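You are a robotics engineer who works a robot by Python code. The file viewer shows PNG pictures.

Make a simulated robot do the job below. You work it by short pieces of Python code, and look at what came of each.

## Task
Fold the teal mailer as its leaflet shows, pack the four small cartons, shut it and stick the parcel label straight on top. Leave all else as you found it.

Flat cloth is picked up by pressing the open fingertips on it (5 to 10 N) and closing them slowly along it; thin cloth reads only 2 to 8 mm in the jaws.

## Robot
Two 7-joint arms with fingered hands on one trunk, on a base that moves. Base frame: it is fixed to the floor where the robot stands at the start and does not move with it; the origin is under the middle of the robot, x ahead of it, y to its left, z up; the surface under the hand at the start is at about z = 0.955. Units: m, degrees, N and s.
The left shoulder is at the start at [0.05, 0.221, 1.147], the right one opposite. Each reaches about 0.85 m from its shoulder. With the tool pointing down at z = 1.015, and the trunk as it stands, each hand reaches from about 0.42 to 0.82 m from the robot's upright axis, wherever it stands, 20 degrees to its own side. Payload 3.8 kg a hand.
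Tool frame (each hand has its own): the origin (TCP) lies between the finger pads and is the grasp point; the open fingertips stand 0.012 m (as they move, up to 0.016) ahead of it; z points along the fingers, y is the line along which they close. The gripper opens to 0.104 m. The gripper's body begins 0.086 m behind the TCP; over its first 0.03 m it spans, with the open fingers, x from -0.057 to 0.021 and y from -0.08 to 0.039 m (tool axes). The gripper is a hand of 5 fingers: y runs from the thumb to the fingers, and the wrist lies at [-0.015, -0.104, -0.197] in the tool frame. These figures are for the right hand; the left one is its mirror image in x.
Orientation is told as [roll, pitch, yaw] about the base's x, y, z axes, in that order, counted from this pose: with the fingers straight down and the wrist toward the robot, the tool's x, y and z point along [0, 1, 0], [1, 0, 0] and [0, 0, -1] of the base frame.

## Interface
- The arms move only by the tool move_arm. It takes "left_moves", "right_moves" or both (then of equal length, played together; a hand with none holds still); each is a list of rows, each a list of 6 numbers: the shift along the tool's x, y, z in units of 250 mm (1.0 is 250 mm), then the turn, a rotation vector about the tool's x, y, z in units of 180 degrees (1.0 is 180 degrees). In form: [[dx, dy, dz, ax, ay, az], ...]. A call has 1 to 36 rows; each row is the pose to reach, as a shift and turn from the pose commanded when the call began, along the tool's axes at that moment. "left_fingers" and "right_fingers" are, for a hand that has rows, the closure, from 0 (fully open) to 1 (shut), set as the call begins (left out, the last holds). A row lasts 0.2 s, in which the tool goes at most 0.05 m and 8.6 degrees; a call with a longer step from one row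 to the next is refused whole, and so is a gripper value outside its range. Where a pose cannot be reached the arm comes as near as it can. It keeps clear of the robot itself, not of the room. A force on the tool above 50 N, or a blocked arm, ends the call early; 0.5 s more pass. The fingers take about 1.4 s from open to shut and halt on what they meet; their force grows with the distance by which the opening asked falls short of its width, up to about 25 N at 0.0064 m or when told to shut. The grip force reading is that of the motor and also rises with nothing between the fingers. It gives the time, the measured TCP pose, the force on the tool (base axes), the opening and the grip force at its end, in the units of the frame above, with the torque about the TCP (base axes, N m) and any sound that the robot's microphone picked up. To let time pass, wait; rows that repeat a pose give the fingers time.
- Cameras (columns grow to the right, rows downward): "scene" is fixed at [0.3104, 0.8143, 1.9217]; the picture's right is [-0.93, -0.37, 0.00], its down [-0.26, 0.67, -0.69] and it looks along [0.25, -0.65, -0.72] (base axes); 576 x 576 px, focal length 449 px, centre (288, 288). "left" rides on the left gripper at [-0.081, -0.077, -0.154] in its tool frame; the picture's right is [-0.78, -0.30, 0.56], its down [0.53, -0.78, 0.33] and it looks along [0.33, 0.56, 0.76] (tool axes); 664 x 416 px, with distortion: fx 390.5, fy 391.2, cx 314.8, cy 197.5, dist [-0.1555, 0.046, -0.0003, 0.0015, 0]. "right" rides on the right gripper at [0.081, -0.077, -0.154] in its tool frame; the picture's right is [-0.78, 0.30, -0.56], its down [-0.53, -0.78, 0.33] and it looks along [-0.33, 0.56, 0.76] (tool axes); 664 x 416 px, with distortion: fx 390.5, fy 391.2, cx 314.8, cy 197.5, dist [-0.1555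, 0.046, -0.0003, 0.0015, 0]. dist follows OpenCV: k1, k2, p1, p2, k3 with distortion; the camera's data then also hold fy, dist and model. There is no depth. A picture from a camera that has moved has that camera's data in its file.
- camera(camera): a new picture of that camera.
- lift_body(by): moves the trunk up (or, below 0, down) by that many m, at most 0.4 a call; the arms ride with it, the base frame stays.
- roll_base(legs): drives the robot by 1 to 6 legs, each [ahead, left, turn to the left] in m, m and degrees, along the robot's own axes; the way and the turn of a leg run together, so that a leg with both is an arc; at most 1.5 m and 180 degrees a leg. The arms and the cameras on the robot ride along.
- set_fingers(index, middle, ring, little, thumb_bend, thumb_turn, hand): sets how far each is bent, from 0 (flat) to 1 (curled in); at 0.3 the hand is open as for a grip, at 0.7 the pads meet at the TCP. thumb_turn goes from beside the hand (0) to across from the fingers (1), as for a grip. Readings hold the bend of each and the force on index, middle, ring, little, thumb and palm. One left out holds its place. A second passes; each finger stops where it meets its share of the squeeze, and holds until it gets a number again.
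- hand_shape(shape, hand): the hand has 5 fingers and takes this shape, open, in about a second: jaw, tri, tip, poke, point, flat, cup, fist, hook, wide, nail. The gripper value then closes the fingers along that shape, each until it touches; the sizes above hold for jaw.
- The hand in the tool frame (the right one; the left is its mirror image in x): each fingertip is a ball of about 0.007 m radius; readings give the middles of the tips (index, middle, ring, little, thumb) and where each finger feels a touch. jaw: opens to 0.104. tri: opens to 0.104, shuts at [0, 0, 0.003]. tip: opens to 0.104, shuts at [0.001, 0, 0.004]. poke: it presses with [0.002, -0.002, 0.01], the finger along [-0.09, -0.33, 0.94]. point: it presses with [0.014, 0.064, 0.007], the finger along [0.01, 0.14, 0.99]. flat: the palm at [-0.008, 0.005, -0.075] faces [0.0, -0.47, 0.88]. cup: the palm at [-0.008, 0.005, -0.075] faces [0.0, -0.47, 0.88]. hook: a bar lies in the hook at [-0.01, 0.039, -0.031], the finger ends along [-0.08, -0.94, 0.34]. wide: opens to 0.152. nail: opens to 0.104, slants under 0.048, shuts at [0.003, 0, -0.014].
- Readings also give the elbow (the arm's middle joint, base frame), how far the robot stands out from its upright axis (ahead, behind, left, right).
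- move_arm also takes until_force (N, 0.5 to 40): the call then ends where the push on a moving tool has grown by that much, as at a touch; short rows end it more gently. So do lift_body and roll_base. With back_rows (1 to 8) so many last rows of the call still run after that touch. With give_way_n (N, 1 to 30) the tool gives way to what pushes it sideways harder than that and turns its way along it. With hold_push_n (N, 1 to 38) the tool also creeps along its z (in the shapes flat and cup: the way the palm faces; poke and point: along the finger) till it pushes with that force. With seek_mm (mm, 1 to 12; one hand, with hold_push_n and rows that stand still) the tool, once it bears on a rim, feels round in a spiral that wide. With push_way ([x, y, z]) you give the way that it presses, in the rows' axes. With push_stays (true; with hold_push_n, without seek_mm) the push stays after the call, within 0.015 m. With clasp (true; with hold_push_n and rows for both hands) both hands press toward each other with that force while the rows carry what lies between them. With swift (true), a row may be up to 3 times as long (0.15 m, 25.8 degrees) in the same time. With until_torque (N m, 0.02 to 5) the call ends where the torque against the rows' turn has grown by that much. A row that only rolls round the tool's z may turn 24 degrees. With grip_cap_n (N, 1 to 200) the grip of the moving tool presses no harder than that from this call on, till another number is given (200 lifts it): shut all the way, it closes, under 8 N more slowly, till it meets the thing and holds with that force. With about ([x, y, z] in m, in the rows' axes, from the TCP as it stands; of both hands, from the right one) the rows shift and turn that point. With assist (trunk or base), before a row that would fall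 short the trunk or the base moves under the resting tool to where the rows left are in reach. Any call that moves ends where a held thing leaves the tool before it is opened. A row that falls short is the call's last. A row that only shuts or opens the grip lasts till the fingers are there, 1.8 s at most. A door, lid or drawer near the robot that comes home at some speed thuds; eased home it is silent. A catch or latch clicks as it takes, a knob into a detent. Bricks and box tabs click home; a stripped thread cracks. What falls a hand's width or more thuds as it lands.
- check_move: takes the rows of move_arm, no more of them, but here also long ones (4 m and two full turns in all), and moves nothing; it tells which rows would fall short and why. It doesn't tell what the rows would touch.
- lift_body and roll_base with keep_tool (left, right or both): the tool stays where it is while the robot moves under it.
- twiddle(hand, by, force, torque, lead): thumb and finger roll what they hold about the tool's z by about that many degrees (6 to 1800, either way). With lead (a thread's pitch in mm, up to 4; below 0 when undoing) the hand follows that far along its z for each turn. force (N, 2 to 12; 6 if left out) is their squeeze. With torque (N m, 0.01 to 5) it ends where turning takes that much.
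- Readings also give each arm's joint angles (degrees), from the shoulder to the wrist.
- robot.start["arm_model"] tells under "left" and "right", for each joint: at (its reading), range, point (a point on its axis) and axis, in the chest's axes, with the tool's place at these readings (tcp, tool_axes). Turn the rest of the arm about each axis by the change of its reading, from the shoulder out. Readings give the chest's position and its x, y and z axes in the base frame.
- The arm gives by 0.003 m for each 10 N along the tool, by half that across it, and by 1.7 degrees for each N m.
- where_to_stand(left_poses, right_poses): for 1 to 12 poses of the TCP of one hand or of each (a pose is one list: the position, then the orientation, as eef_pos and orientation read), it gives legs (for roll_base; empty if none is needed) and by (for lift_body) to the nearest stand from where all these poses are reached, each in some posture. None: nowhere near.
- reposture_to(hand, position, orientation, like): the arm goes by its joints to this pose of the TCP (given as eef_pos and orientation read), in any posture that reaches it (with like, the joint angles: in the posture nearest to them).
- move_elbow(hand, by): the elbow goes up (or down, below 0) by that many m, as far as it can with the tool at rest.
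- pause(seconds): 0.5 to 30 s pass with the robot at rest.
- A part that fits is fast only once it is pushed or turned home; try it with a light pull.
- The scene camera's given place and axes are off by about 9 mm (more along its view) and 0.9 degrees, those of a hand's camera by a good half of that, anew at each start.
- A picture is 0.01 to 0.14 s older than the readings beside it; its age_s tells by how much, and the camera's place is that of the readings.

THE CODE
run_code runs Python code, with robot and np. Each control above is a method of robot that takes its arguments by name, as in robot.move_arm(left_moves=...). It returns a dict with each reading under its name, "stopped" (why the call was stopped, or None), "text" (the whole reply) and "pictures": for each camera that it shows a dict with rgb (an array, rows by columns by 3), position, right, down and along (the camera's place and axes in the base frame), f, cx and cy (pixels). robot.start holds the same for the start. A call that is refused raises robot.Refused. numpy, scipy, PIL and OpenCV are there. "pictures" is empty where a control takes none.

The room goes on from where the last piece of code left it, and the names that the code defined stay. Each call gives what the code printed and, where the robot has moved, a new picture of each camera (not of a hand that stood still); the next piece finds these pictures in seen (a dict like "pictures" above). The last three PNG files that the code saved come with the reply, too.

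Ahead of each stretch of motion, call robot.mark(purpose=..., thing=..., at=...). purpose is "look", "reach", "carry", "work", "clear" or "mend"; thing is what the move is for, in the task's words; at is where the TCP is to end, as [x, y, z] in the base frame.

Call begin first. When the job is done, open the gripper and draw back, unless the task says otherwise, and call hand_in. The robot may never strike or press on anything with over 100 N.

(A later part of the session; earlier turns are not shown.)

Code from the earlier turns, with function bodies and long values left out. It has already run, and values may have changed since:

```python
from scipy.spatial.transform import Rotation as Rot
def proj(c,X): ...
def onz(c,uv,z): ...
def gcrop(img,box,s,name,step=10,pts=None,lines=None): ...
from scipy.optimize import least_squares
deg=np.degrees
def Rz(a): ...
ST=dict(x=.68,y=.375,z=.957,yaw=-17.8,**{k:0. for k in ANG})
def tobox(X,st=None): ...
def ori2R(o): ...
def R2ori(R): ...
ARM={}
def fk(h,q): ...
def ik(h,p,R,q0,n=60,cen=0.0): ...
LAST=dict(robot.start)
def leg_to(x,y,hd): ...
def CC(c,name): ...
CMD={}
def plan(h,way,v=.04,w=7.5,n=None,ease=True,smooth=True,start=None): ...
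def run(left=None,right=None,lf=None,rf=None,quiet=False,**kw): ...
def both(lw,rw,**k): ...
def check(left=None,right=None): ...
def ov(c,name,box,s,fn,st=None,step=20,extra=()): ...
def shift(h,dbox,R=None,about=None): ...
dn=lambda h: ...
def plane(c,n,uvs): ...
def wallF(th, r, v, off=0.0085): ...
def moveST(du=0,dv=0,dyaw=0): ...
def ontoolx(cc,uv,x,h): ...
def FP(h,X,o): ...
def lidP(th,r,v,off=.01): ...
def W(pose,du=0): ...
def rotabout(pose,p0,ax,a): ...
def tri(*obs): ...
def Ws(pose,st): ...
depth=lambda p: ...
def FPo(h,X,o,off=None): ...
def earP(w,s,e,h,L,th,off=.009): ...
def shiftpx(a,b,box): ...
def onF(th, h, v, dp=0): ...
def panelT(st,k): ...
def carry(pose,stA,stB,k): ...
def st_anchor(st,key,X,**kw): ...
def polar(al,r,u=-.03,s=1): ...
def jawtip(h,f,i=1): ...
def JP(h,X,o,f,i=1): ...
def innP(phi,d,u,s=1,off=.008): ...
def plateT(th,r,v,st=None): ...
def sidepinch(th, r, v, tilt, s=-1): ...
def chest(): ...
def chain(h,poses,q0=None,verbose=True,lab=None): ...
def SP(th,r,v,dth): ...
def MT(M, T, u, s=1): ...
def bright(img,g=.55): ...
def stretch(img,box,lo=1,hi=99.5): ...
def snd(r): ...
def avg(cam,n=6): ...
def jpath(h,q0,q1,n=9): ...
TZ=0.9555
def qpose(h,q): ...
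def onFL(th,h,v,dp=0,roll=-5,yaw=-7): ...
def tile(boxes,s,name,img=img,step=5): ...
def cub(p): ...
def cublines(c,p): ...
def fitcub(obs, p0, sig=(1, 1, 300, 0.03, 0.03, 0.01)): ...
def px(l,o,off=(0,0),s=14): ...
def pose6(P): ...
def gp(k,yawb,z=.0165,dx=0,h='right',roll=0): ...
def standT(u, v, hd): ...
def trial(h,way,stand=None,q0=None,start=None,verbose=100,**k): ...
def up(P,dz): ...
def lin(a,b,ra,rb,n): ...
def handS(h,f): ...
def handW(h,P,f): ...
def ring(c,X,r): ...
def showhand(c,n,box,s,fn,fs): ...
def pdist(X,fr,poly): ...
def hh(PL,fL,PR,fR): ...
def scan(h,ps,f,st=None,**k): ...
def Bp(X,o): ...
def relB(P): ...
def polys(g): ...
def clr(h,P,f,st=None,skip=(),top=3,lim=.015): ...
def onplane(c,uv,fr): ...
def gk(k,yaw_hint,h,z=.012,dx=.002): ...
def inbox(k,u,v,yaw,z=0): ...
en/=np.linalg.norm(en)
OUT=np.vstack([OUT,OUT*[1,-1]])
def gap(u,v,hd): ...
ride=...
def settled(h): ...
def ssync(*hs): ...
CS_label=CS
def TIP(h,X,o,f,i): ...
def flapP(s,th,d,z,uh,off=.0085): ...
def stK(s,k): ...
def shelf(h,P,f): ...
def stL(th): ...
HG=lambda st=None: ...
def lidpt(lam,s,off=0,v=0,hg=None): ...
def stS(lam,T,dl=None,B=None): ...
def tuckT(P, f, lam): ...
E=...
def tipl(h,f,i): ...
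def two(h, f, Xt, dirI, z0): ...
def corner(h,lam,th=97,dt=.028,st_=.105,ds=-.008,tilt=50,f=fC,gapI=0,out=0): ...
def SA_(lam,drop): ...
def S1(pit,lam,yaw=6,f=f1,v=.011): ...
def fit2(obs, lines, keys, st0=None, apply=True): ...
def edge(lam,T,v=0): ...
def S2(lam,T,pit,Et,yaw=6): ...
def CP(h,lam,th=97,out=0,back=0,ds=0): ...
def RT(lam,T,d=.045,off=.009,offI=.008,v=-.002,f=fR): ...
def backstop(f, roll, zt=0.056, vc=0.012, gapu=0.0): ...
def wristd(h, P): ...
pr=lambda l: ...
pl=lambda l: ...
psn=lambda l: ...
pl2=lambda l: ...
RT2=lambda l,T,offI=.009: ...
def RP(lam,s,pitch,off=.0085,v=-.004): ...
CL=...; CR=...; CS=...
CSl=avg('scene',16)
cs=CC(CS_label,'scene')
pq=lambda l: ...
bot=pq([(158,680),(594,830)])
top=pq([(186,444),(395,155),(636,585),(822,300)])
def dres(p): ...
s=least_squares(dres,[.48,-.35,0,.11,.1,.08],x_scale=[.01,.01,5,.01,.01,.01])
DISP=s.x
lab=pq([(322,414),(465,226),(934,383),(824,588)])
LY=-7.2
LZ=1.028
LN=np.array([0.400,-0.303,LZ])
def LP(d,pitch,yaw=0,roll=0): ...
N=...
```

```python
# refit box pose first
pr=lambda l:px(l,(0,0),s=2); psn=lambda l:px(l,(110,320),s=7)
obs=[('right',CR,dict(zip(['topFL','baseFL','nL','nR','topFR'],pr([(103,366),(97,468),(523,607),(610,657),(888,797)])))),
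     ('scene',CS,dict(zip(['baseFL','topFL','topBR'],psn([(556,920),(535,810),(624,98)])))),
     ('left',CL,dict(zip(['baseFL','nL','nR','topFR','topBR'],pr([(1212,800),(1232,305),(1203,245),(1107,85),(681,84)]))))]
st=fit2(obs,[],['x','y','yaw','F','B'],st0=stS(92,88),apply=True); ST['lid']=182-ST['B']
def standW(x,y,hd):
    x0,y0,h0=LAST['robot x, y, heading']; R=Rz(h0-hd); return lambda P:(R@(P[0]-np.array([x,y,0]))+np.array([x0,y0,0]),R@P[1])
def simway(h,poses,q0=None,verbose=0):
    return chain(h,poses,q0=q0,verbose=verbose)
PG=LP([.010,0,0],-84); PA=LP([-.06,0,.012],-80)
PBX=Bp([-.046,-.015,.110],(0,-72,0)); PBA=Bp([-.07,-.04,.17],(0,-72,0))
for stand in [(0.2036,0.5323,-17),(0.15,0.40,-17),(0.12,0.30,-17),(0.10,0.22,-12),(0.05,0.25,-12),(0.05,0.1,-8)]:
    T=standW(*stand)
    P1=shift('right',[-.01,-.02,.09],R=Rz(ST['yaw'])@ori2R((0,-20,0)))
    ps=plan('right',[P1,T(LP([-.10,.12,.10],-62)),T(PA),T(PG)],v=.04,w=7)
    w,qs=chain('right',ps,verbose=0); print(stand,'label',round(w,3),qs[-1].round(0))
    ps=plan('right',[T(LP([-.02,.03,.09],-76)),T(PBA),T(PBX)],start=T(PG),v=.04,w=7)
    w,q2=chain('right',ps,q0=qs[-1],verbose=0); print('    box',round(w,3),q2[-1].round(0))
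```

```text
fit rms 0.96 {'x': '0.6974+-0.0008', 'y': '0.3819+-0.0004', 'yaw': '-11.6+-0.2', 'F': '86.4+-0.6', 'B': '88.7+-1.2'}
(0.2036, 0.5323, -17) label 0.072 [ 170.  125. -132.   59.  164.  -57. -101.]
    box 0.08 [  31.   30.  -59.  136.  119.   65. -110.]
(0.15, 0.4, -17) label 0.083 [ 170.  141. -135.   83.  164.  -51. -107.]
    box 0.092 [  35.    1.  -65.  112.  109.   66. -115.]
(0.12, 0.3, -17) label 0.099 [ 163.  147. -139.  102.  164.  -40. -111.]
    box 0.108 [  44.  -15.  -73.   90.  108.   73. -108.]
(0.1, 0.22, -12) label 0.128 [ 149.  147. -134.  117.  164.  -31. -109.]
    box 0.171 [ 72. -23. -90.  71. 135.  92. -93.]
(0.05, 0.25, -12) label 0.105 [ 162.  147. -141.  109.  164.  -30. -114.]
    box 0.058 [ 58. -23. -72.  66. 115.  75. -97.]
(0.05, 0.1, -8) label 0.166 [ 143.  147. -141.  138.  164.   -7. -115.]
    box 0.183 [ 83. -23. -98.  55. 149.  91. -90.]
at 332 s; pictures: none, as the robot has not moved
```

```python
rng=np.random.default_rng(0)
def sols(h,P,n=40):
    pc=np.array(LAST['chest position']); Rc=np.array(LAST['chest axes']).T; lo,hi=ARM[h]['rng'].T; out=[]
    for i in range(n):
        q0=lo+(hi-lo)*rng.uniform(.1,.9,7)
        q,ep,er,pts=ik(h,Rc.T@(P[0]-pc),Rc.T@P[1],q0,n=80,cen=.3)
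        if ep<.002 and er<1:
            if not any(np.abs(q-o[0]).max()<25 for o in out): out.append((q,np.minimum(q-lo,hi-q).min(),Rc@pts[3]+pc,Rc@pts[5]+pc))
    return sorted(out,key=lambda o:-o[1])
x0,y0,h0=LAST['robot x, y, heading']; loc=lambda X:(Rz(-h0)@(X-[x0,y0,0])).round(2)
print(LAST['chest position'],LAST['chest axes'])
for stand in [(0.2036,0.5323,-17),(0.10,0.40,-17),(0.05,0.30,-17),(-0.05,0.2,-8),(-0.15,-0.05,-8)]:
    T=standW(*stand); print(stand)
    for nm,P in (('label',PG),('box',PBX)):
        for q,m,el,wr in sols('right',T(P),24)[:4]: print('   ',nm,q.round(0),'margin %.0f'%m,'elbow',loc(el),'wrist',loc(wr))
```

```text
[0.2127, 0.5278, 1.1515] [[0.946, -0.2912, -0.1426], [0.2942, 0.9558, -0.0001], [0.1363, -0.0418, 0.9898]]
(0.2036, 0.5323, -17)
    box [ 43.  35. -69. 136. -57. -74.  75.] margin 8 elbow [ 0.2  -0.37  0.94] wrist [ 0.25 -0.05  1.03]
    box [  54.   38.  -77.  136.  126.   81. -100.] margin 8 elbow [ 0.23 -0.38  0.98] wrist [ 0.25 -0.05  1.03]
    box [ 16.  20. -48. 136. -65. -52.  61.] margin 8 elbow [ 0.11 -0.3   0.87] wrist [ 0.25 -0.05  1.03]
    box [  14.   18.  -47.  136.  114.   50. -120.] margin 8 elbow [ 0.1  -0.29  0.87] wrist [ 0.25 -0.05  1.03]
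(0.1, 0.4, -17)
    label [-6. 48. 31. 77.  2. 48. 58.] margin 60 elbow [ 0.03 -0.45  0.96] wrist [ 0.3  -0.63  0.94]
    label [  9.  32.  44.  77. -37.  54.  80.] margin 55 elbow [ 0.08 -0.4   0.91] wrist [ 0.3  -0.63  0.94]
    label [-20.  64.  22.  77.  36.  54.  39.] margin 46 elbow [ 0.02 -0.49  1.03] wrist [ 0.3  -0.63  0.94]
    label [ 67.  93. -97.  77.  75.  73.  24.] margin 42 elbow [ 0.06 -0.52  1.14] wrist [ 0.3  -0.63  0.94]
    box [ 44.  -0. -66. 102. -65. -66.  71.] margin 23 elbow [ 0.23 -0.2   0.92] wrist [0.31 0.1  1.03]
    box [  38.   -3.  -61.  102.  110.   61. -111.] margin 20 elbow [ 0.21 -0.18  0.9 ] wrist [0.31 0.1  1.03]
(0.05, 0.3, -17)
    label [ 59.  94. -88.  98.  83.  68.   4.] margin 46 elbow [ 0.06 -0.52  1.14] wrist [ 0.32 -0.52  0.94]
    label [ -3.  30.  32.  98. -20.  36.  65.] margin 46 elbow [ 0.02 -0.38  0.9 ] wrist [ 0.32 -0.52  0.94]
    label [-14.  46.  24.  98.  19.  35.  37.] margin 46 elbow [ 0.   -0.44  0.96] wrist [ 0.32 -0.52  0.94]
    label [-24.  61.  20.  98.  48.  43.  18.] margin 42 elbow [ 0.   -0.48  1.02] wrist [ 0.32 -0.52  0.94]
    box [ 60. -18. -76.  73. -60. -74.  84.] margin 5 elbow [ 0.27 -0.11  0.99] wrist [0.33 0.21 1.03]
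    box [ 57. -19. -73.  73. 116.  71. -98.] margin 4 elbow [ 0.26 -0.1   0.98] wrist [0.33 0.21 1.03]
(-0.05, 0.2, -8)
    label [ 67.  93. -95. 109.  96.  68. -17.] margin 35 elbow [ 0.06 -0.52  1.14] wrist [ 0.32 -0.45  0.94]
    label [ 22.  94. -52. 109.  98.  71. -16.] margin 35 elbow [ 0.07 -0.52  1.15] wrist [ 0.32 -0.45  0.94]
    label [-20.  51.  17. 109.  58.  34.  -6.] margin 35 elbow [-0.01 -0.45  0.98] wrist [ 0.32 -0.45  0.94]
    label [ -4.  21.  28. 109. -20.  23.  53.] margin 35 elbow [ 0.02 -0.34  0.88] wrist [ 0.32 -0.45  0.94]
(-0.15, -0.05, -8)
    label [ 66.  56. -89. 113. -67. -74. 120.] margin 31 elbow [ 0.21 -0.45  1.05] wrist [ 0.38 -0.19  0.94]
    label [ 16.  33. -28. 113. -92. -37. 112.] margin 31 elbow [ 0.11 -0.37  0.9 ] wrist [ 0.38 -0.19  0.94]
    label [ 35.  50. -53. 113. 102.  57. -65.] margin 31 elbow [ 0.16 -0.43  0.97] wrist [ 0.38 -0.19  0.94]
    label [  6.  -4.  -3. 113.  -3.  10.  -1.] margin 19 elbow [ 0.07 -0.2   0.85] wrist [ 0.38 -0.19  0.94]
at 332 s; pictures: none, as the robot has not moved
```

```python
ssync('left')
pl_=plan('left',[shift('left',[.012,.012,.012]),shift('left',[.012,.03,.06])],v=.025); pr_=plan('right',[shift('right',[-.002,0,.036])],v=.012)
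scan('left',pl_,0,stS(92,88)); 
t=check(left=pl_,right=pr_)
if 'every row' in t:
    robot.mark(purpose='clear',thing='teal mailer (lid)',at=pr_[-1][0].tolist())
    r=run(left=pl_,right=pr_)
    CS=avg('scene',8); CL=avg('left',3); CR=avg('right',3); s_=stS(90,88)
    ov(CS,'scene',(110,320,270,470),7,'s.png',s_,step=10); ov(CL,'left',(0,0,664,416),2,'l.png',s_); ov(CR,'right',(0,0,664,416),2,'r.png',s_)
```

```text
left settled-CMD [ 0.5 -2.1  0.7] meas-CMD [ 0.3 -2.  -1.9]
    left 0 [0.081 0.077 0.054] [('oL:tip4', 11), ('oL:th', 12), ('sL:th', 14)]
check: every row is in reach
left fingertips at the last pose, as now bent (base frame): [[0.808, 0.405, 1.073], [0.822, 0.407, 1.063], [0.838, 0.41, 1.058], [0.858, 0.42, 1.067], [0.785, 0.519, 1.054]]
right fingertips at the last pose, as now bent (base frame): [[0.67, 0.393, 1.07], [0.665, 0.377, 1.071], [0.663, 0.361, 1.073], [0.661, 0.344, 1.085], [0.603, 0.4, 1.065]]
t 333.7 stopped: None ["left joints allow a turn about the tool's z of: [20.0, -130.0]", "right joints allow a turn about the tool's z of: [140.0, -220.0]"]
  left box [0.0843 0.1001 0.1059] ori [-30.5  -8.3 -64.2] err [-0.2 -0.1 -2.6] F [-0.1 -0.8  0. ] ff [0.0, 0.0, 0.1, 0.0, 0.0, 0.0] open 0.1039 q [84.8, 27.9, -45.3, 55.7, 106.4, -90.6, -23.5]
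     idx [0.1039 0.0444 0.1147] mid [0.1174 0.0497 0.1058] thumb [0.0585 0.1517 0.0954]
  right box [-0.0621 -0.0024  0.1139] ori [ 0.8 -4.9  1. ] err [-1.  -2.   0.1] F [0.4 0.8 0.3] ff [0.0, 0.0, 0.1, 0.0, 0.1, 0.0] open 0.052 q [125.7, 34.5, -94.8, 120.8, 73.3, -80.1, 83.2]
     idx [-0.0285  0.0041  0.1123] mid [-0.0287 -0.0121  0.1122] thumb [-0.0961 -0.0032  0.1081]
at 334 s; pictures: scene, right, left, s.png, l.png, r.png
```

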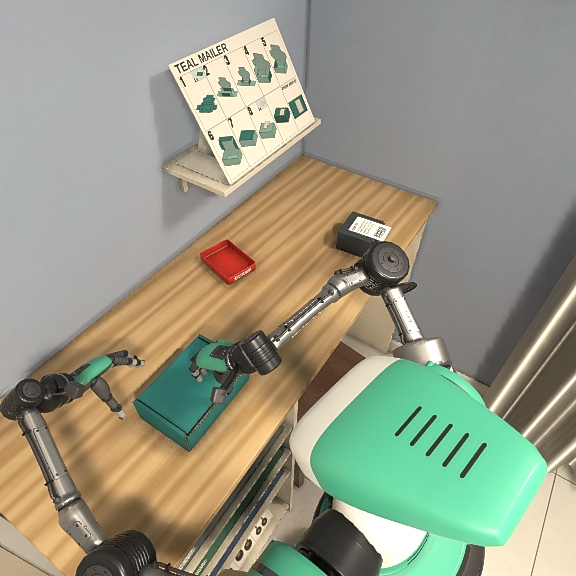

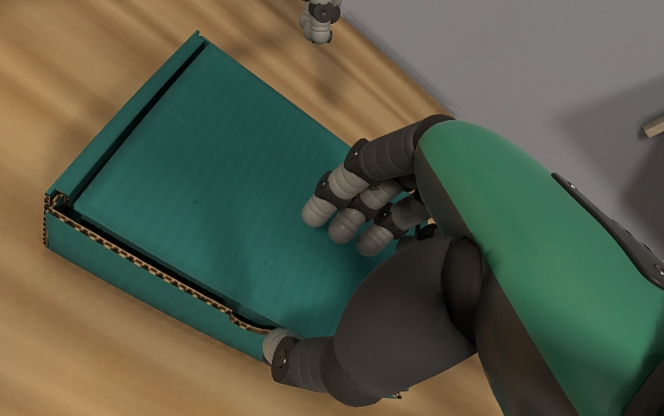

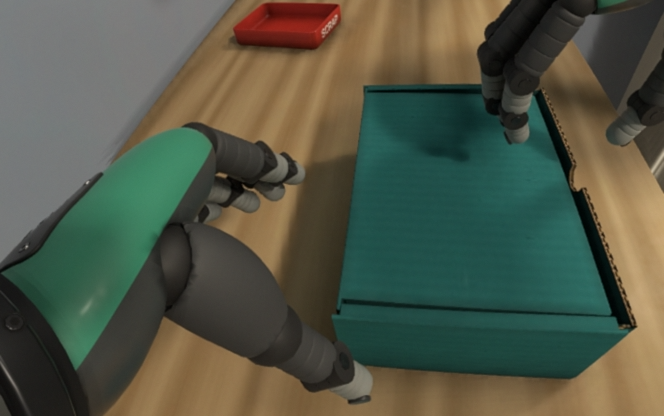

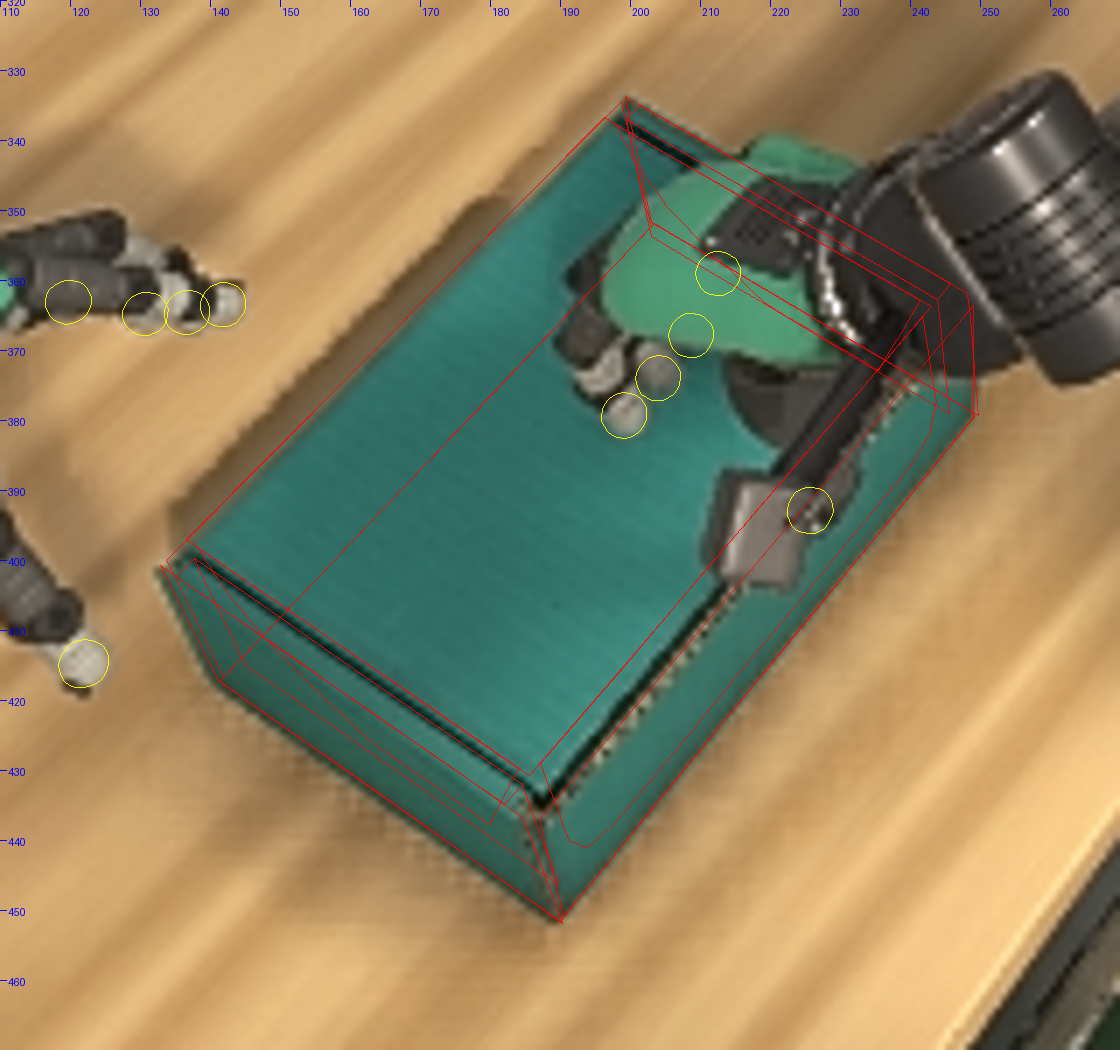

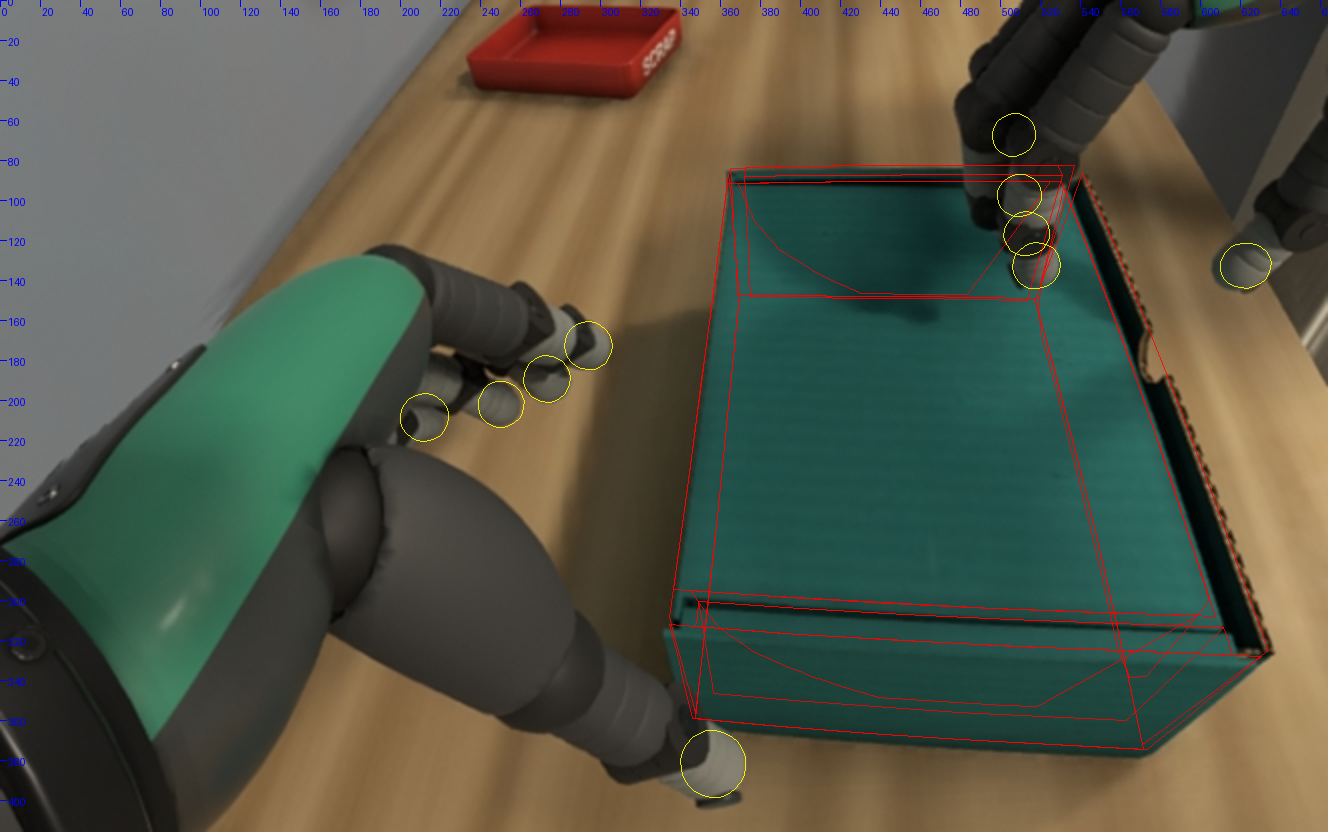

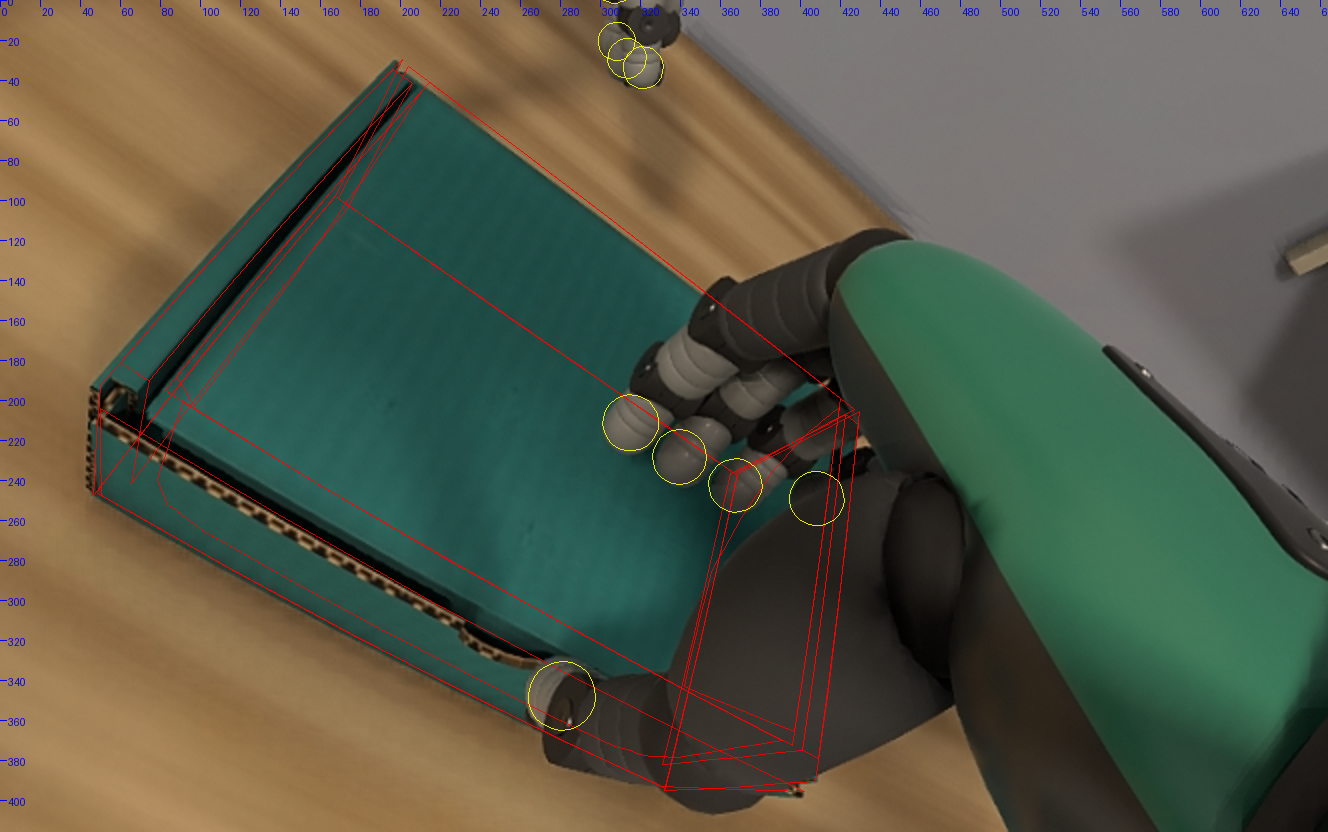

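```python
pr=lambda l:px(l,(0,0),s=2)
for nm,a,b in (('lid FL',(146,414),(1218,616)),('lid BL',(416,86),(683,599))):
    X,e=tri(('right',CR,pr([a])[0]),('left',CL,pr([b])[0])); print(nm,tobox(X).round(4),round(e,4))
print('lid FR/BR',tobox(onz(CC(CL,'left'),pr([(1068,188)]),ST['z']+.071)).round(4),tobox(onz(CC(CL,'left'),pr([(733,186)]),ST['z']+.076)).round(4))
STAND=(0.10,0.40,-17); T=standW(*STAND)
def invT(P,stand=STAND):
    x,y,hd=stand; x0,y0,h0=LAST['robot x, y, heading']; R=Rz(hd-h0); return (R@(P[0]-np.array([x0,y0,0]))+np.array([x,y,0]),R@P[1])
EP=np.array([.483,.297,0]); EN=Rz(-11.3)@np.array([1.,0,0])
def tabclr(X,r):
    a=-(X-EP)@EN; b=X[:,2]-TZ; d=np.where((a<0)&(b<0),np.maximum(a,b),np.hypot(np.maximum(a,0),np.maximum(b,0))); return d-r
def dispclr(X,r):
    Q=(X-[DISP[0],DISP[1],TZ+DISP[5]/2])@Rz(DISP[2]); d=np.abs(Q)-[DISP[3]/2+.006,DISP[4]/2,DISP[5]/2]; return np.linalg.norm(np.maximum(d,0),axis=1)+np.minimum(d.max(1),0)-r
def armW(h,q,stand=None):
    pc=np.array(LAST['chest position']); Rc=np.array(LAST['chest axes']).T; p,R,pts,_=fk(h,q); P=(Rc@p+pc,Rc@R); A=pts@Rc.T+pc
    if stand: P=invT(P,stand); A=np.array([invT((a,np.eye(3)),stand)[0] for a in A])
    L=np.vstack([np.linspace(A[1],A[3],6),np.linspace(A[3],A[5],8)]); rr=np.r_[[.055]*6,.06,[.04]*6,.045]
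    return P,L,rr
def jpath(h,qa,qb,stand,f,n=10):
    for t in np.linspace(0,1,n+1):
        q=np.array(qa)*(1-t)+np.array(qb)*t; P,L,rr=armW(h,q,stand); X,r,N=handW(h,P,f)
        print('  %.1f'%t,P[0].round(3),R2ori(P[1]).round(0),'hand-table %.3f arm-table %.3f disp %.3f'%(tabclr(X,r).min(),tabclr(L,rr).min(),dispclr(X,r).min()),'elbow',L[5].round(2),clr(h,P,f,stS(92,88),skip=('table',),lim=.03,top=1))
PA=LP([-.055,0,.035],-74)
SS=sols('right',T(PA),40)
for q,m,el,wr in SS: print(q.round(0),'margin %.0f'%m,loc(el),loc(wr))
```

```text
lid FL [-0.0719  0.099   0.0708] 0.0019
lid BL [0.0727 0.1021 0.0732] 0.0006
lid FR/BR [[-0.0716 -0.101   0.071 ]] [[ 0.0731 -0.096   0.076 ]]
[ 15.  26.  63.  92. 109. -66. -69.] margin 49 [ 0.09 -0.37  0.89] [ 0.23 -0.65  1.02]
[ 23.  22.  67.  92. -81.  73. 113.] margin 42 [ 0.13 -0.36  0.89] [ 0.23 -0.65  1.02]
[-29.  48.  53.  92.  -8.  42.  77.] margin 37 [-0.04 -0.46  0.99] [ 0.23 -0.65  1.02]
[ 47. 113. -80.  92.  75.  68.  30.] margin 34 [ 0.   -0.5   1.21] [ 0.23 -0.65  1.02]
[  89.  113. -105.   92.   55.   55.   37.] margin 34 [-0.04 -0.5   1.15] [ 0.23 -0.65  1.02]
[  67.  112.  -92.   92. -114.  -62. -147.] margin 25 [-0.02 -0.5   1.18] [ 0.23 -0.65  1.02]
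[   7.  119.  -60.   92.  -87.  -85. -152.] margin 20 [ 0.07 -0.49  1.26] [ 0.23 -0.65  1.02]
[ -55.   59.   58.   92. -153.  -44. -127.] margin 11 [-0.06 -0.49  1.07] [ 0.23 -0.65  1.02]
[ 165.  139. -126.   92.  149.  -45.  -88.] margin 5 [-0.02 -0.43  0.95] [ 0.23 -0.65  1.02]
at 334 s; pictures: none, as the robot has not moved
```

```python
PA=LP([-.075,0,.075],-62)
SS=sols('right',T(PA),40)
for q,m,el,wr in SS: print(q.round(0),'margin %.0f'%m,loc(el),loc(wr))
qa=LAST['right_joint angles']
for qh in ([75,105,-95,95,65,55,35],):
    w,qs=chain('right',[T(PA)],q0=qh,verbose=0); qb=qs[-1]; print('target',qb.round(0))
    jpath('right',qa,qb,STAND,.5)
    ps=plan('right',[LP([-.035,0,.012],-80),PG],start=PA,v=.03,w=6); w,q1=chain('right',[T(P) for P in ps],q0=qb,verbose=0); print('grasp',round(w,4),q1[-1].round(0))
    ps=plan('right',[LP([-.015,.01,.06],-76),LP([.05,.25,.11],-72,-3),PBA,PBX],start=PG,v=.045,w=7); w,q2=chain('right',[T(P) for P in ps],q0=q1[-1],verbose=0); print('box',round(w,4))
    for P,q in list(zip(ps,q2))[::2]:
        _,L,rr=armW('right',q,STAND); X,r,N=handW('right',P,1); print('  ',q.round(0),'hand-table %.3f arm-table %.3f'%(tabclr(X,r).min(),tabclr(L,rr).min()),L[5].round(2))
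```

```text
[  7.  36.  65.  97. 103. -66. -52.] margin 47 [ 0.06 -0.42  0.92] [ 0.2  -0.65  1.1 ]
[ 12.  34.  66.  97. -82.  69. 129.] margin 43 [ 0.08 -0.41  0.92] [ 0.2  -0.65  1.1 ]
[-32.  50.  67.  97. -37.  42. 109.] margin 34 [-0.05 -0.46  1.01] [ 0.2  -0.65  1.1 ]
[ 71. 122. -84.  97.  47.  45.  52.] margin 25 [-0.07 -0.48  1.2 ] [ 0.2  -0.65  1.1 ]
[ 110.  123. -101.   97.   10.   36.   77.] margin 24 [-0.08 -0.48  1.11] [ 0.2  -0.65  1.1 ]
[  52.  124.  -77.   97. -119.  -53. -135.] margin 23 [-0.04 -0.48  1.25] [ 0.2  -0.65  1.1 ]
[ 39. 126. -72.  97.  71.  60.  41.] margin 21 [-0.02 -0.47  1.28] [ 0.2  -0.65  1.1 ]
[ 130.  126. -108.   97.  -15.   37.   95.] margin 21 [-0.07 -0.47  1.06] [ 0.2  -0.65  1.1 ]
[ 150.  131. -113.   97.  140.  -43.  -69.] margin 16 [-0.05 -0.46  1.  ] [ 0.2  -0.65  1.1 ]
[ 146.   31.  113.   97.  -55. -109. -132.] margin 6 [ 0.22 -0.39  1.31] [ 0.2  -0.65  1.1 ]
target [ 69. 122. -84.  97.  49.  46.  51.]
  0.0 [0.533 0.259 1.071] [  1.  -5. -11.] hand-table 0.103 arm-table 0.265 disp 0.466 elbow [ 0.26 -0.03  1.26] []
  0.1 [0.569 0.235 1.073] [ 13.  -6. -11.] hand-table 0.104 arm-table 0.250 disp 0.433 elbow [ 0.24 -0.06  1.23] []
  0.2 [0.601 0.191 1.075] [ 23. -10. -13.] hand-table 0.104 arm-table 0.230 disp 0.383 elbow [ 0.21 -0.09  1.2 ] []
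  0.3 [0.622 0.131 1.075] [ 32. -15. -17.] hand-table 0.102 arm-table 0.203 disp 0.317 elbow [ 0.17 -0.11  1.17] []
  0.4 [0.628 0.058 1.072] [ 38. -21. -22.] hand-table 0.095 arm-table 0.172 disp 0.241 elbow [ 0.13 -0.12  1.15] []
  0.5 [ 0.615 -0.022  1.066] [ 41. -27. -28.] hand-table 0.086 arm-table 0.140 disp 0.167 elbow [ 0.08 -0.12  1.14] []
  0.6 [ 0.583 -0.101  1.061] [ 42. -35. -33.] hand-table 0.077 arm-table 0.115 disp 0.096 elbow [ 0.04 -0.12  1.14] []
  0.7 [ 0.533 -0.172  1.059] [ 40. -43. -35.] hand-table 0.072 arm-table 0.109 disp 0.048 elbow [-0.   -0.11  1.14] []
  0.8 [ 0.469 -0.231  1.065] [ 34. -51. -34.] hand-table 0.074 arm-table 0.135 disp 0.025 elbow [-0.04 -0.09  1.16] []
  0.9 [ 0.398 -0.272  1.079] [ 21. -58. -25.] hand-table 0.086 arm-table 0.187 disp 0.046 elbow [-0.08 -0.07  1.18] []
  1.0 [ 0.326 -0.294  1.103] [ -0. -62.  -7.] hand-table 0.120 arm-table 0.254 disp 0.118 elbow [-0.1  -0.04  1.21] []
grasp 0.0 [ 52.  94. -82.  78.  76.  73.  24.]
box 0.0152
   [ 50.  99. -79.  83.  76.  70.  25.] hand-table 0.052 arm-table 0.128 [-0.01 -0.11  1.16]
   [ 53. 115. -75. 103.  78.  56.  23.] hand-table 0.121 arm-table 0.173 [-0.06 -0.07  1.21]
   [ 61. 117. -74. 121.  90.  45.   5.] hand-table 0.139 arm-table 0.172 [-0.07 -0.06  1.21]
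   [ 64. 113. -72. 134. 112.  41. -22.] hand-table 0.148 arm-table 0.167 [-0.06 -0.07  1.2 ]
   [ 59. 103. -63. 143. 134.  48. -50.] hand-table 0.149 arm-table 0.159 [-0.02 -0.1   1.18]
   [ 62.  82. -65. 144. 142.  58. -73.] hand-table 0.146 arm-table 0.139 [ 0.06 -0.12  1.11]
   [ 59.  57. -63. 144. 145.  71. -96.] hand-table 0.143 arm-table 0.145 [ 0.16 -0.09  1.04]
   [  48.   29.  -58.  137.  136.   72. -117.] hand-table 0.139 arm-table 0.134 [0.22 0.01 0.94]
   [  45.    8.  -61.  123.  126.   70. -123.] hand-table 0.129 arm-table 0.115 [0.26 0.1  0.91]
   [  44.   -1.  -64.  106.  117.   66. -114.] hand-table 0.078 arm-table 0.078 [0.26 0.15 0.91]
at 334 s; pictures: none, as the robot has not moved
```

```python
STAND=(0.055,0.405,-17); T=standW(*STAND)
def invT(P,stand=None):
    x,y,hd=stand or STAND; x0,y0,h0=LAST['robot x, y, heading']; R=Rz(hd-h0); return (R@(P[0]-np.array([x0,y0,0]))+np.array([x,y,0]),R@P[1])
PR1=Bp([-.075,-.14,.20],(0,-22,-8))
psR=plan('right',[shift('right',[-.002,-.015,.03]),PR1],v=.035,w=6); w,qs=chain('right',psR,verbose=0); qa=qs[-1]; print(round(w,4),qa.round(0))
PA=LP([-.075,.01,.10],-58)
w,qs=chain('right',[T(PA)],q0=[60,120,-80,97,55,50,45],verbose=0); qb=qs[-1]; print('target',w,qb.round(0))
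jpath('right',qa,qb,STAND,.5)
ps=plan('right',[LP([-.035,0,.012],-80),PG],start=PA,v=.03,w=6); w,q1=chain('right',[T(P) for P in ps],q0=qb,verbose=0); print('grasp',round(w,4),q1[-1].round(0))
ps=plan('right',[LP([-.005,.01,.06],-76),LP([.08,.25,.11],-72,-3),PBA,PBX],start=PG,v=.045,w=7); w,q2=chain('right',[T(P) for P in ps],q0=q1[-1],verbose=0); print('box',round(w,4))
for P,q in list(zip(ps,q2))[::2]+[(ps[-1],q2[-1])]:
    _,L,rr=armW('right',q,STAND); X,r,N=handW('right',P,1); print('  ',q.round(0),'hand-table %.3f arm-table %.3f'%(tabclr(X,r).min(),tabclr(L,rr).min()),L[5].round(2))
# left hand: pressing poses
for o in [(0,-10,-50),(-10,-10,-60),(-10,-20,-70),(0,0,-40)]:
    PLp=TIP('left',[.045,-.012,.082],o,.8,0); w,q=chain('left',[T(P) for P in plan('left',[PLp],start=invT(CMD['left']))],verbose=0)
    print(o,round(w,4),q[-1].round(0),'hh %.3f'%hh(PLp,.8,PBX,1),clr('left',PLp,.8,stS(91,88),top=5))
```

```text
0.0 [123.  60. -80. 136.  63. -90.  76.]
target 5.087162962343465e-16 [ 58. 121. -69.  98.  50.  38.  54.]
  0.0 [0.447 0.133 1.157] [  0. -22. -20.] hand-table 0.182 arm-table 0.327 disp 0.361 elbow [ 0.11 -0.1   1.22] []
  0.1 [0.478 0.112 1.147] [  9. -21. -21.] hand-table 0.170 arm-table 0.317 disp 0.335 elbow [ 0.09 -0.11  1.19] []
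  0.2 [0.502 0.078 1.138] [ 18. -22. -23.] hand-table 0.160 arm-table 0.289 disp 0.300 elbow [ 0.07 -0.11  1.17] []
  0.3 [0.518 0.033 1.129] [ 24. -25. -26.] hand-table 0.149 arm-table 0.259 disp 0.253 elbow [ 0.04 -0.12  1.16] []
  0.4 [ 0.523 -0.02   1.118] [ 29. -28. -29.] hand-table 0.137 arm-table 0.230 disp 0.201 elbow [ 0.01 -0.11  1.15] []
  0.5 [ 0.514 -0.078  1.108] [ 32. -33. -32.] hand-table 0.125 arm-table 0.206 disp 0.147 elbow [-0.02 -0.11  1.15] []
  0.6 [ 0.493 -0.136  1.1  ] [ 33. -38. -34.] hand-table 0.114 arm-table 0.190 disp 0.100 elbow [-0.05 -0.1   1.15] []
  0.7 [ 0.46  -0.188  1.097] [ 31. -44. -34.] hand-table 0.108 arm-table 0.190 disp 0.079 elbow [-0.08 -0.09  1.16] []
  0.8 [ 0.419 -0.232  1.1  ] [ 25. -50. -31.] hand-table 0.109 arm-table 0.205 disp 0.055 elbow [-0.1  -0.08  1.18] []
  0.9 [ 0.373 -0.265  1.11 ] [ 15. -55. -22.] hand-table 0.119 arm-table 0.236 disp 0.086 elbow [-0.11 -0.07  1.2 ] []
  1.0 [ 0.327 -0.284  1.128] [  0. -58.  -7.] hand-table 0.145 arm-table 0.276 disp 0.132 elbow [-0.12 -0.05  1.23] []
grasp 0.0 [ 49.  87. -74.  72.  73.  68.  25.]
box 0.0
   [ 48.  92. -71.  78.  73.  64.  25.] hand-table 0.053 arm-table 0.125 [-0.03 -0.11  1.13]
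   [ 51. 105. -66.  97.  79.  48.  20.] hand-table 0.120 arm-table 0.162 [-0.07 -0.09  1.19]
   [ 56. 104. -64. 112.  95.  39.  -2.] hand-table 0.138 arm-table 0.155 [-0.07 -0.09  1.18]
   [ 58.  97. -60. 122. 120.  36. -32.] hand-table 0.141 arm-table 0.146 [-0.05 -0.1   1.16]
   [ 57.  86. -56. 129. 140.  42. -61.] hand-table 0.138 arm-table 0.140 [-0.   -0.11  1.12]
   [ 61.  70. -59. 133. 148.  53. -81.] hand-table 0.137 arm-table 0.138 [ 0.06 -0.11  1.08]
   [ 58.  50. -58. 132. 147.  63. -98.] hand-table 0.136 arm-table 0.138 [ 0.14 -0.07  1.02]
   [  51.   26.  -56.  126.  139.   66. -114.] hand-table 0.134 arm-table 0.136 [0.2  0.02 0.95]
   [  49.    7.  -58.  114.  128.   66. -119.] hand-table 0.128 arm-table 0.125 [0.23 0.11 0.93]
   [  49.   -2.  -62.   97.  119.   63. -110.] hand-table 0.078 arm-table 0.078 [0.24 0.16 0.93]
   [  47.   -3.  -62.   94.  115.   61. -106.] hand-table 0.056 arm-table 0.058 [0.24 0.16 0.93]
(0, -10, -50) 0.0 [ 84.  41. -54.  75.  86. -67. -18.] hh 0.046 [('lid:tip4', -6), ('lid:tip1', -1), ('lid:tip0', 0), ('lid:th', 2), ('lid:tip2', 3)]
(-10, -10, -60) 0.0 [ 87.  31. -49.  52.  97. -80. -37.] hh 0.065 [('lid:tip4', -7), ('lid:tip1', -4), ('lid:tip2', -3), ('B:tip2', -3), ('lid:tip0', 0)]
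(-10, -20, -70) 0.0 [ 85.  27. -40.  41. 101. -85. -55.] hh 0.072 [('lid:th', -7), ('lid:tip1', -4), ('lid:tip4', -4), ('lid:tip2', -3), ('B:tip2', -3)]
(0, 0, -40) 0.0 [ 94.  38. -65.  72.  82. -73.  -3.] hh 0.038 [('lid:tip1', -1), ('lid:tip0', 0), ('lid:tip4', 1), ('lid:tip2', 3), ('B:tip2', 6)]
at 334 s; pictures: none, as the robot has not moved
```

```python
ssync('left','right')
PL1=Bp([.095,.295,.165],(0,0,-45))
pl_,pr_=both([PL1],[shift('right',[-.002,-.015,.03]),PR1],v=.035,w=6)
scan('left',pl_,.3,stS(92,88)); scan('right',pr_,.5,stS(92,88))
t=check(left=pl_,right=pr_)
if 'every row' in t:
    robot.mark(purpose='reach',thing='parcel label',at=PA[0].tolist())
    r=run(left=pl_,right=pr_,lf=0.7)
    leg=leg_to(*STAND); print(leg); r=ride([leg]); print(LAST['robot x, y, heading'])
```

```text
left settled-CMD [ 0.7 -0.1 -1.7] meas-CMD [-0.2 -0.1 -2.6]
right settled-CMD [-1.  -1.4 -0.8] meas-CMD [-1.  -2.   0.1]
check: every row is in reach
left fingertips at the last pose, as now bent (base frame): [[0.877, 0.599, 1.119], [0.891, 0.609, 1.118], [0.905, 0.618, 1.122], [0.915, 0.628, 1.141], [0.817, 0.701, 1.121]]
right fingertips at the last pose, as now bent (base frame): [[0.628, 0.255, 1.166], [0.622, 0.239, 1.166], [0.615, 0.224, 1.169], [0.608, 0.21, 1.181], [0.567, 0.27, 1.142]]
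t 335.7 stopped: None ["left joints allow a turn about the tool's z of: [50.0, -160.0]", "right joints allow a turn about the tool's z of: [120.0, -230.0]"]
  left box [0.0952 0.2927 0.1662] ori [ -0.2   0.1 -45.1] err [ 0.2 -2.3  1.2] F [-0.3 -0.4  0.6] ff [0.0, 0.0, 0.1, 0.0, 0.1, 0.1] open 0.0309 q [91.5, 53.5, -47.7, 78.1, 88.9, -89.6, -16.9]
     idx [0.1073 0.2719 0.1614] mid [0.1193 0.2841 0.1624] thumb [0.0786 0.3089 0.1634]
  right box [-0.0767 -0.141   0.1994] ori [  0.4 -21.8  -7.8] err [-1.7 -1.  -0.6] F [ 1.3 -0.2  0.2] ff [0.1, 0.0, 0.0, 0.0, 0.0, 0.1] open 0.052 q [133.7, 61.1, -91.4, 135.9, 65.8, -84.8, 77.9]
     idx [-0.0435 -0.1396  0.2076] mid [-0.0461 -0.1556  0.2075] thumb [-0.1073 -0.137   0.1839]
[-0.10478441928512691, -0.16483866498815966, 0.0]
t 338.1 stopped: None []
  left box [-0.0225  0.1376  0.1661] ori [ -0.3   0.2 -45.1] err [-0.5  0.6  1.1] F [-1.6 -0.1  0.1] ff [0.0, 0.0, 0.0, 0.1, 0.0, 0.0] open 0.0309 q [91.5, 53.4, -47.8, 77.9, 88.9, -89.7, -17.0]
     idx [-0.0104  0.1167  0.1613] mid [0.0016 0.1289 0.1623] thumb [-0.0391  0.1538  0.1633]
  right box [-0.1931 -0.2944  0.1983] ori [  0.3 -21.7  -7.9] err [-0.4  3.3 -1.7] F [ 0.3 -0.4 -0.3] ff [0.0, 0.1, 0.1, 0.1, 0.1, 0.0] open 0.052 q [133.7, 60.9, -91.5, 135.8, 65.9, -84.9, 77.9]
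     idx [-0.1599 -0.2931  0.2064] mid [-0.1626 -0.3091  0.2064] thumb [-0.2238 -0.2903  0.1829]
[0.0569, 0.4018, -17.1]
at 338 s; pictures: scene, right, left
```

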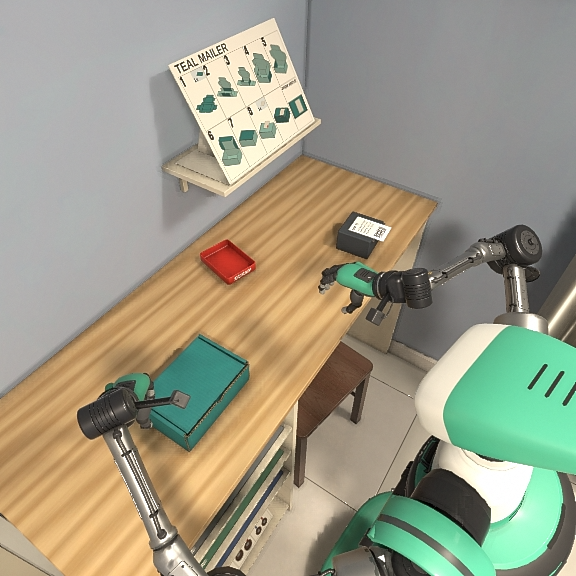

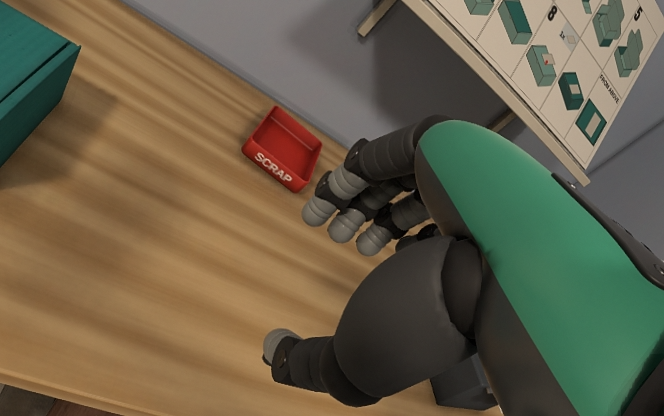

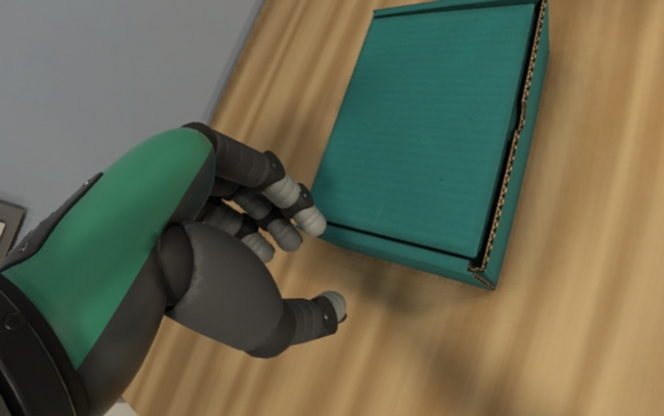

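```python
CRa=avg('right',12); CLa=avg('left',6)
gcrop(CRa['rgb'],(510,0,650,160),7,'r.png',step=10)
gcrop(bright(CRa['rgb']),(400,320,540,416),7,'r2.png',step=10)
STAND=tuple(LAST['robot x, y, heading']); T=standW(*STAND)
w,qs=chain('right',[PA],q0=[62,120,-74,97,50,40,52],verbose=0); qb=qs[-1]; print('target',w,qb.round(0))
jpath('right',LAST['right_joint angles'],qb,None,.5)
```

```text
target 3.973374395004289e-16 [ 61. 120. -71.  98.  47.  37.  56.]
  0.0 [0.45  0.132 1.155] [  0. -22. -19.] hand-table 0.180 arm-table 0.339 disp 0.360 elbow [ 0.1  -0.09  1.24] []
  0.1 [0.481 0.115 1.15 ] [ 11. -21. -20.] hand-table 0.172 arm-table 0.317 disp 0.340 elbow [ 0.09 -0.1   1.21] []
  0.2 [0.506 0.084 1.145] [ 19. -23. -22.] hand-table 0.167 arm-table 0.291 disp 0.308 elbow [ 0.06 -0.11  1.19] []
  0.3 [0.522 0.04  1.139] [ 27. -26. -26.] hand-table 0.160 arm-table 0.263 disp 0.263 elbow [ 0.04 -0.12  1.17] []
  0.4 [ 0.527 -0.015  1.131] [ 32. -29. -29.] hand-table 0.149 arm-table 0.234 disp 0.212 elbow [ 0.01 -0.11  1.15] []
  0.5 [ 0.518 -0.074  1.121] [ 35. -34. -33.] hand-table 0.137 arm-table 0.209 disp 0.158 elbow [-0.02 -0.11  1.15] []
  0.6 [ 0.496 -0.133  1.112] [ 36. -39. -36.] hand-table 0.126 arm-table 0.192 disp 0.111 elbow [-0.05 -0.1   1.15] []
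  0.7 [ 0.462 -0.187  1.106] [ 34. -45. -36.] hand-table 0.117 arm-table 0.190 disp 0.086 elbow [-0.08 -0.09  1.16] []
  0.8 [ 0.42  -0.231  1.106] [ 27. -51. -32.] hand-table 0.115 arm-table 0.205 disp 0.059 elbow [-0.1  -0.08  1.18] []
  0.9 [ 0.373 -0.264  1.113] [ 16. -56. -23.] hand-table 0.122 arm-table 0.236 disp 0.088 elbow [-0.12 -0.06  1.2 ] []
  1.0 [ 0.327 -0.284  1.128] [ -0. -58.  -7.] hand-table 0.145 arm-table 0.276 disp 0.131 elbow [-0.13 -0.05  1.23] []
at 338 s; pictures: r.png, r2.png
```

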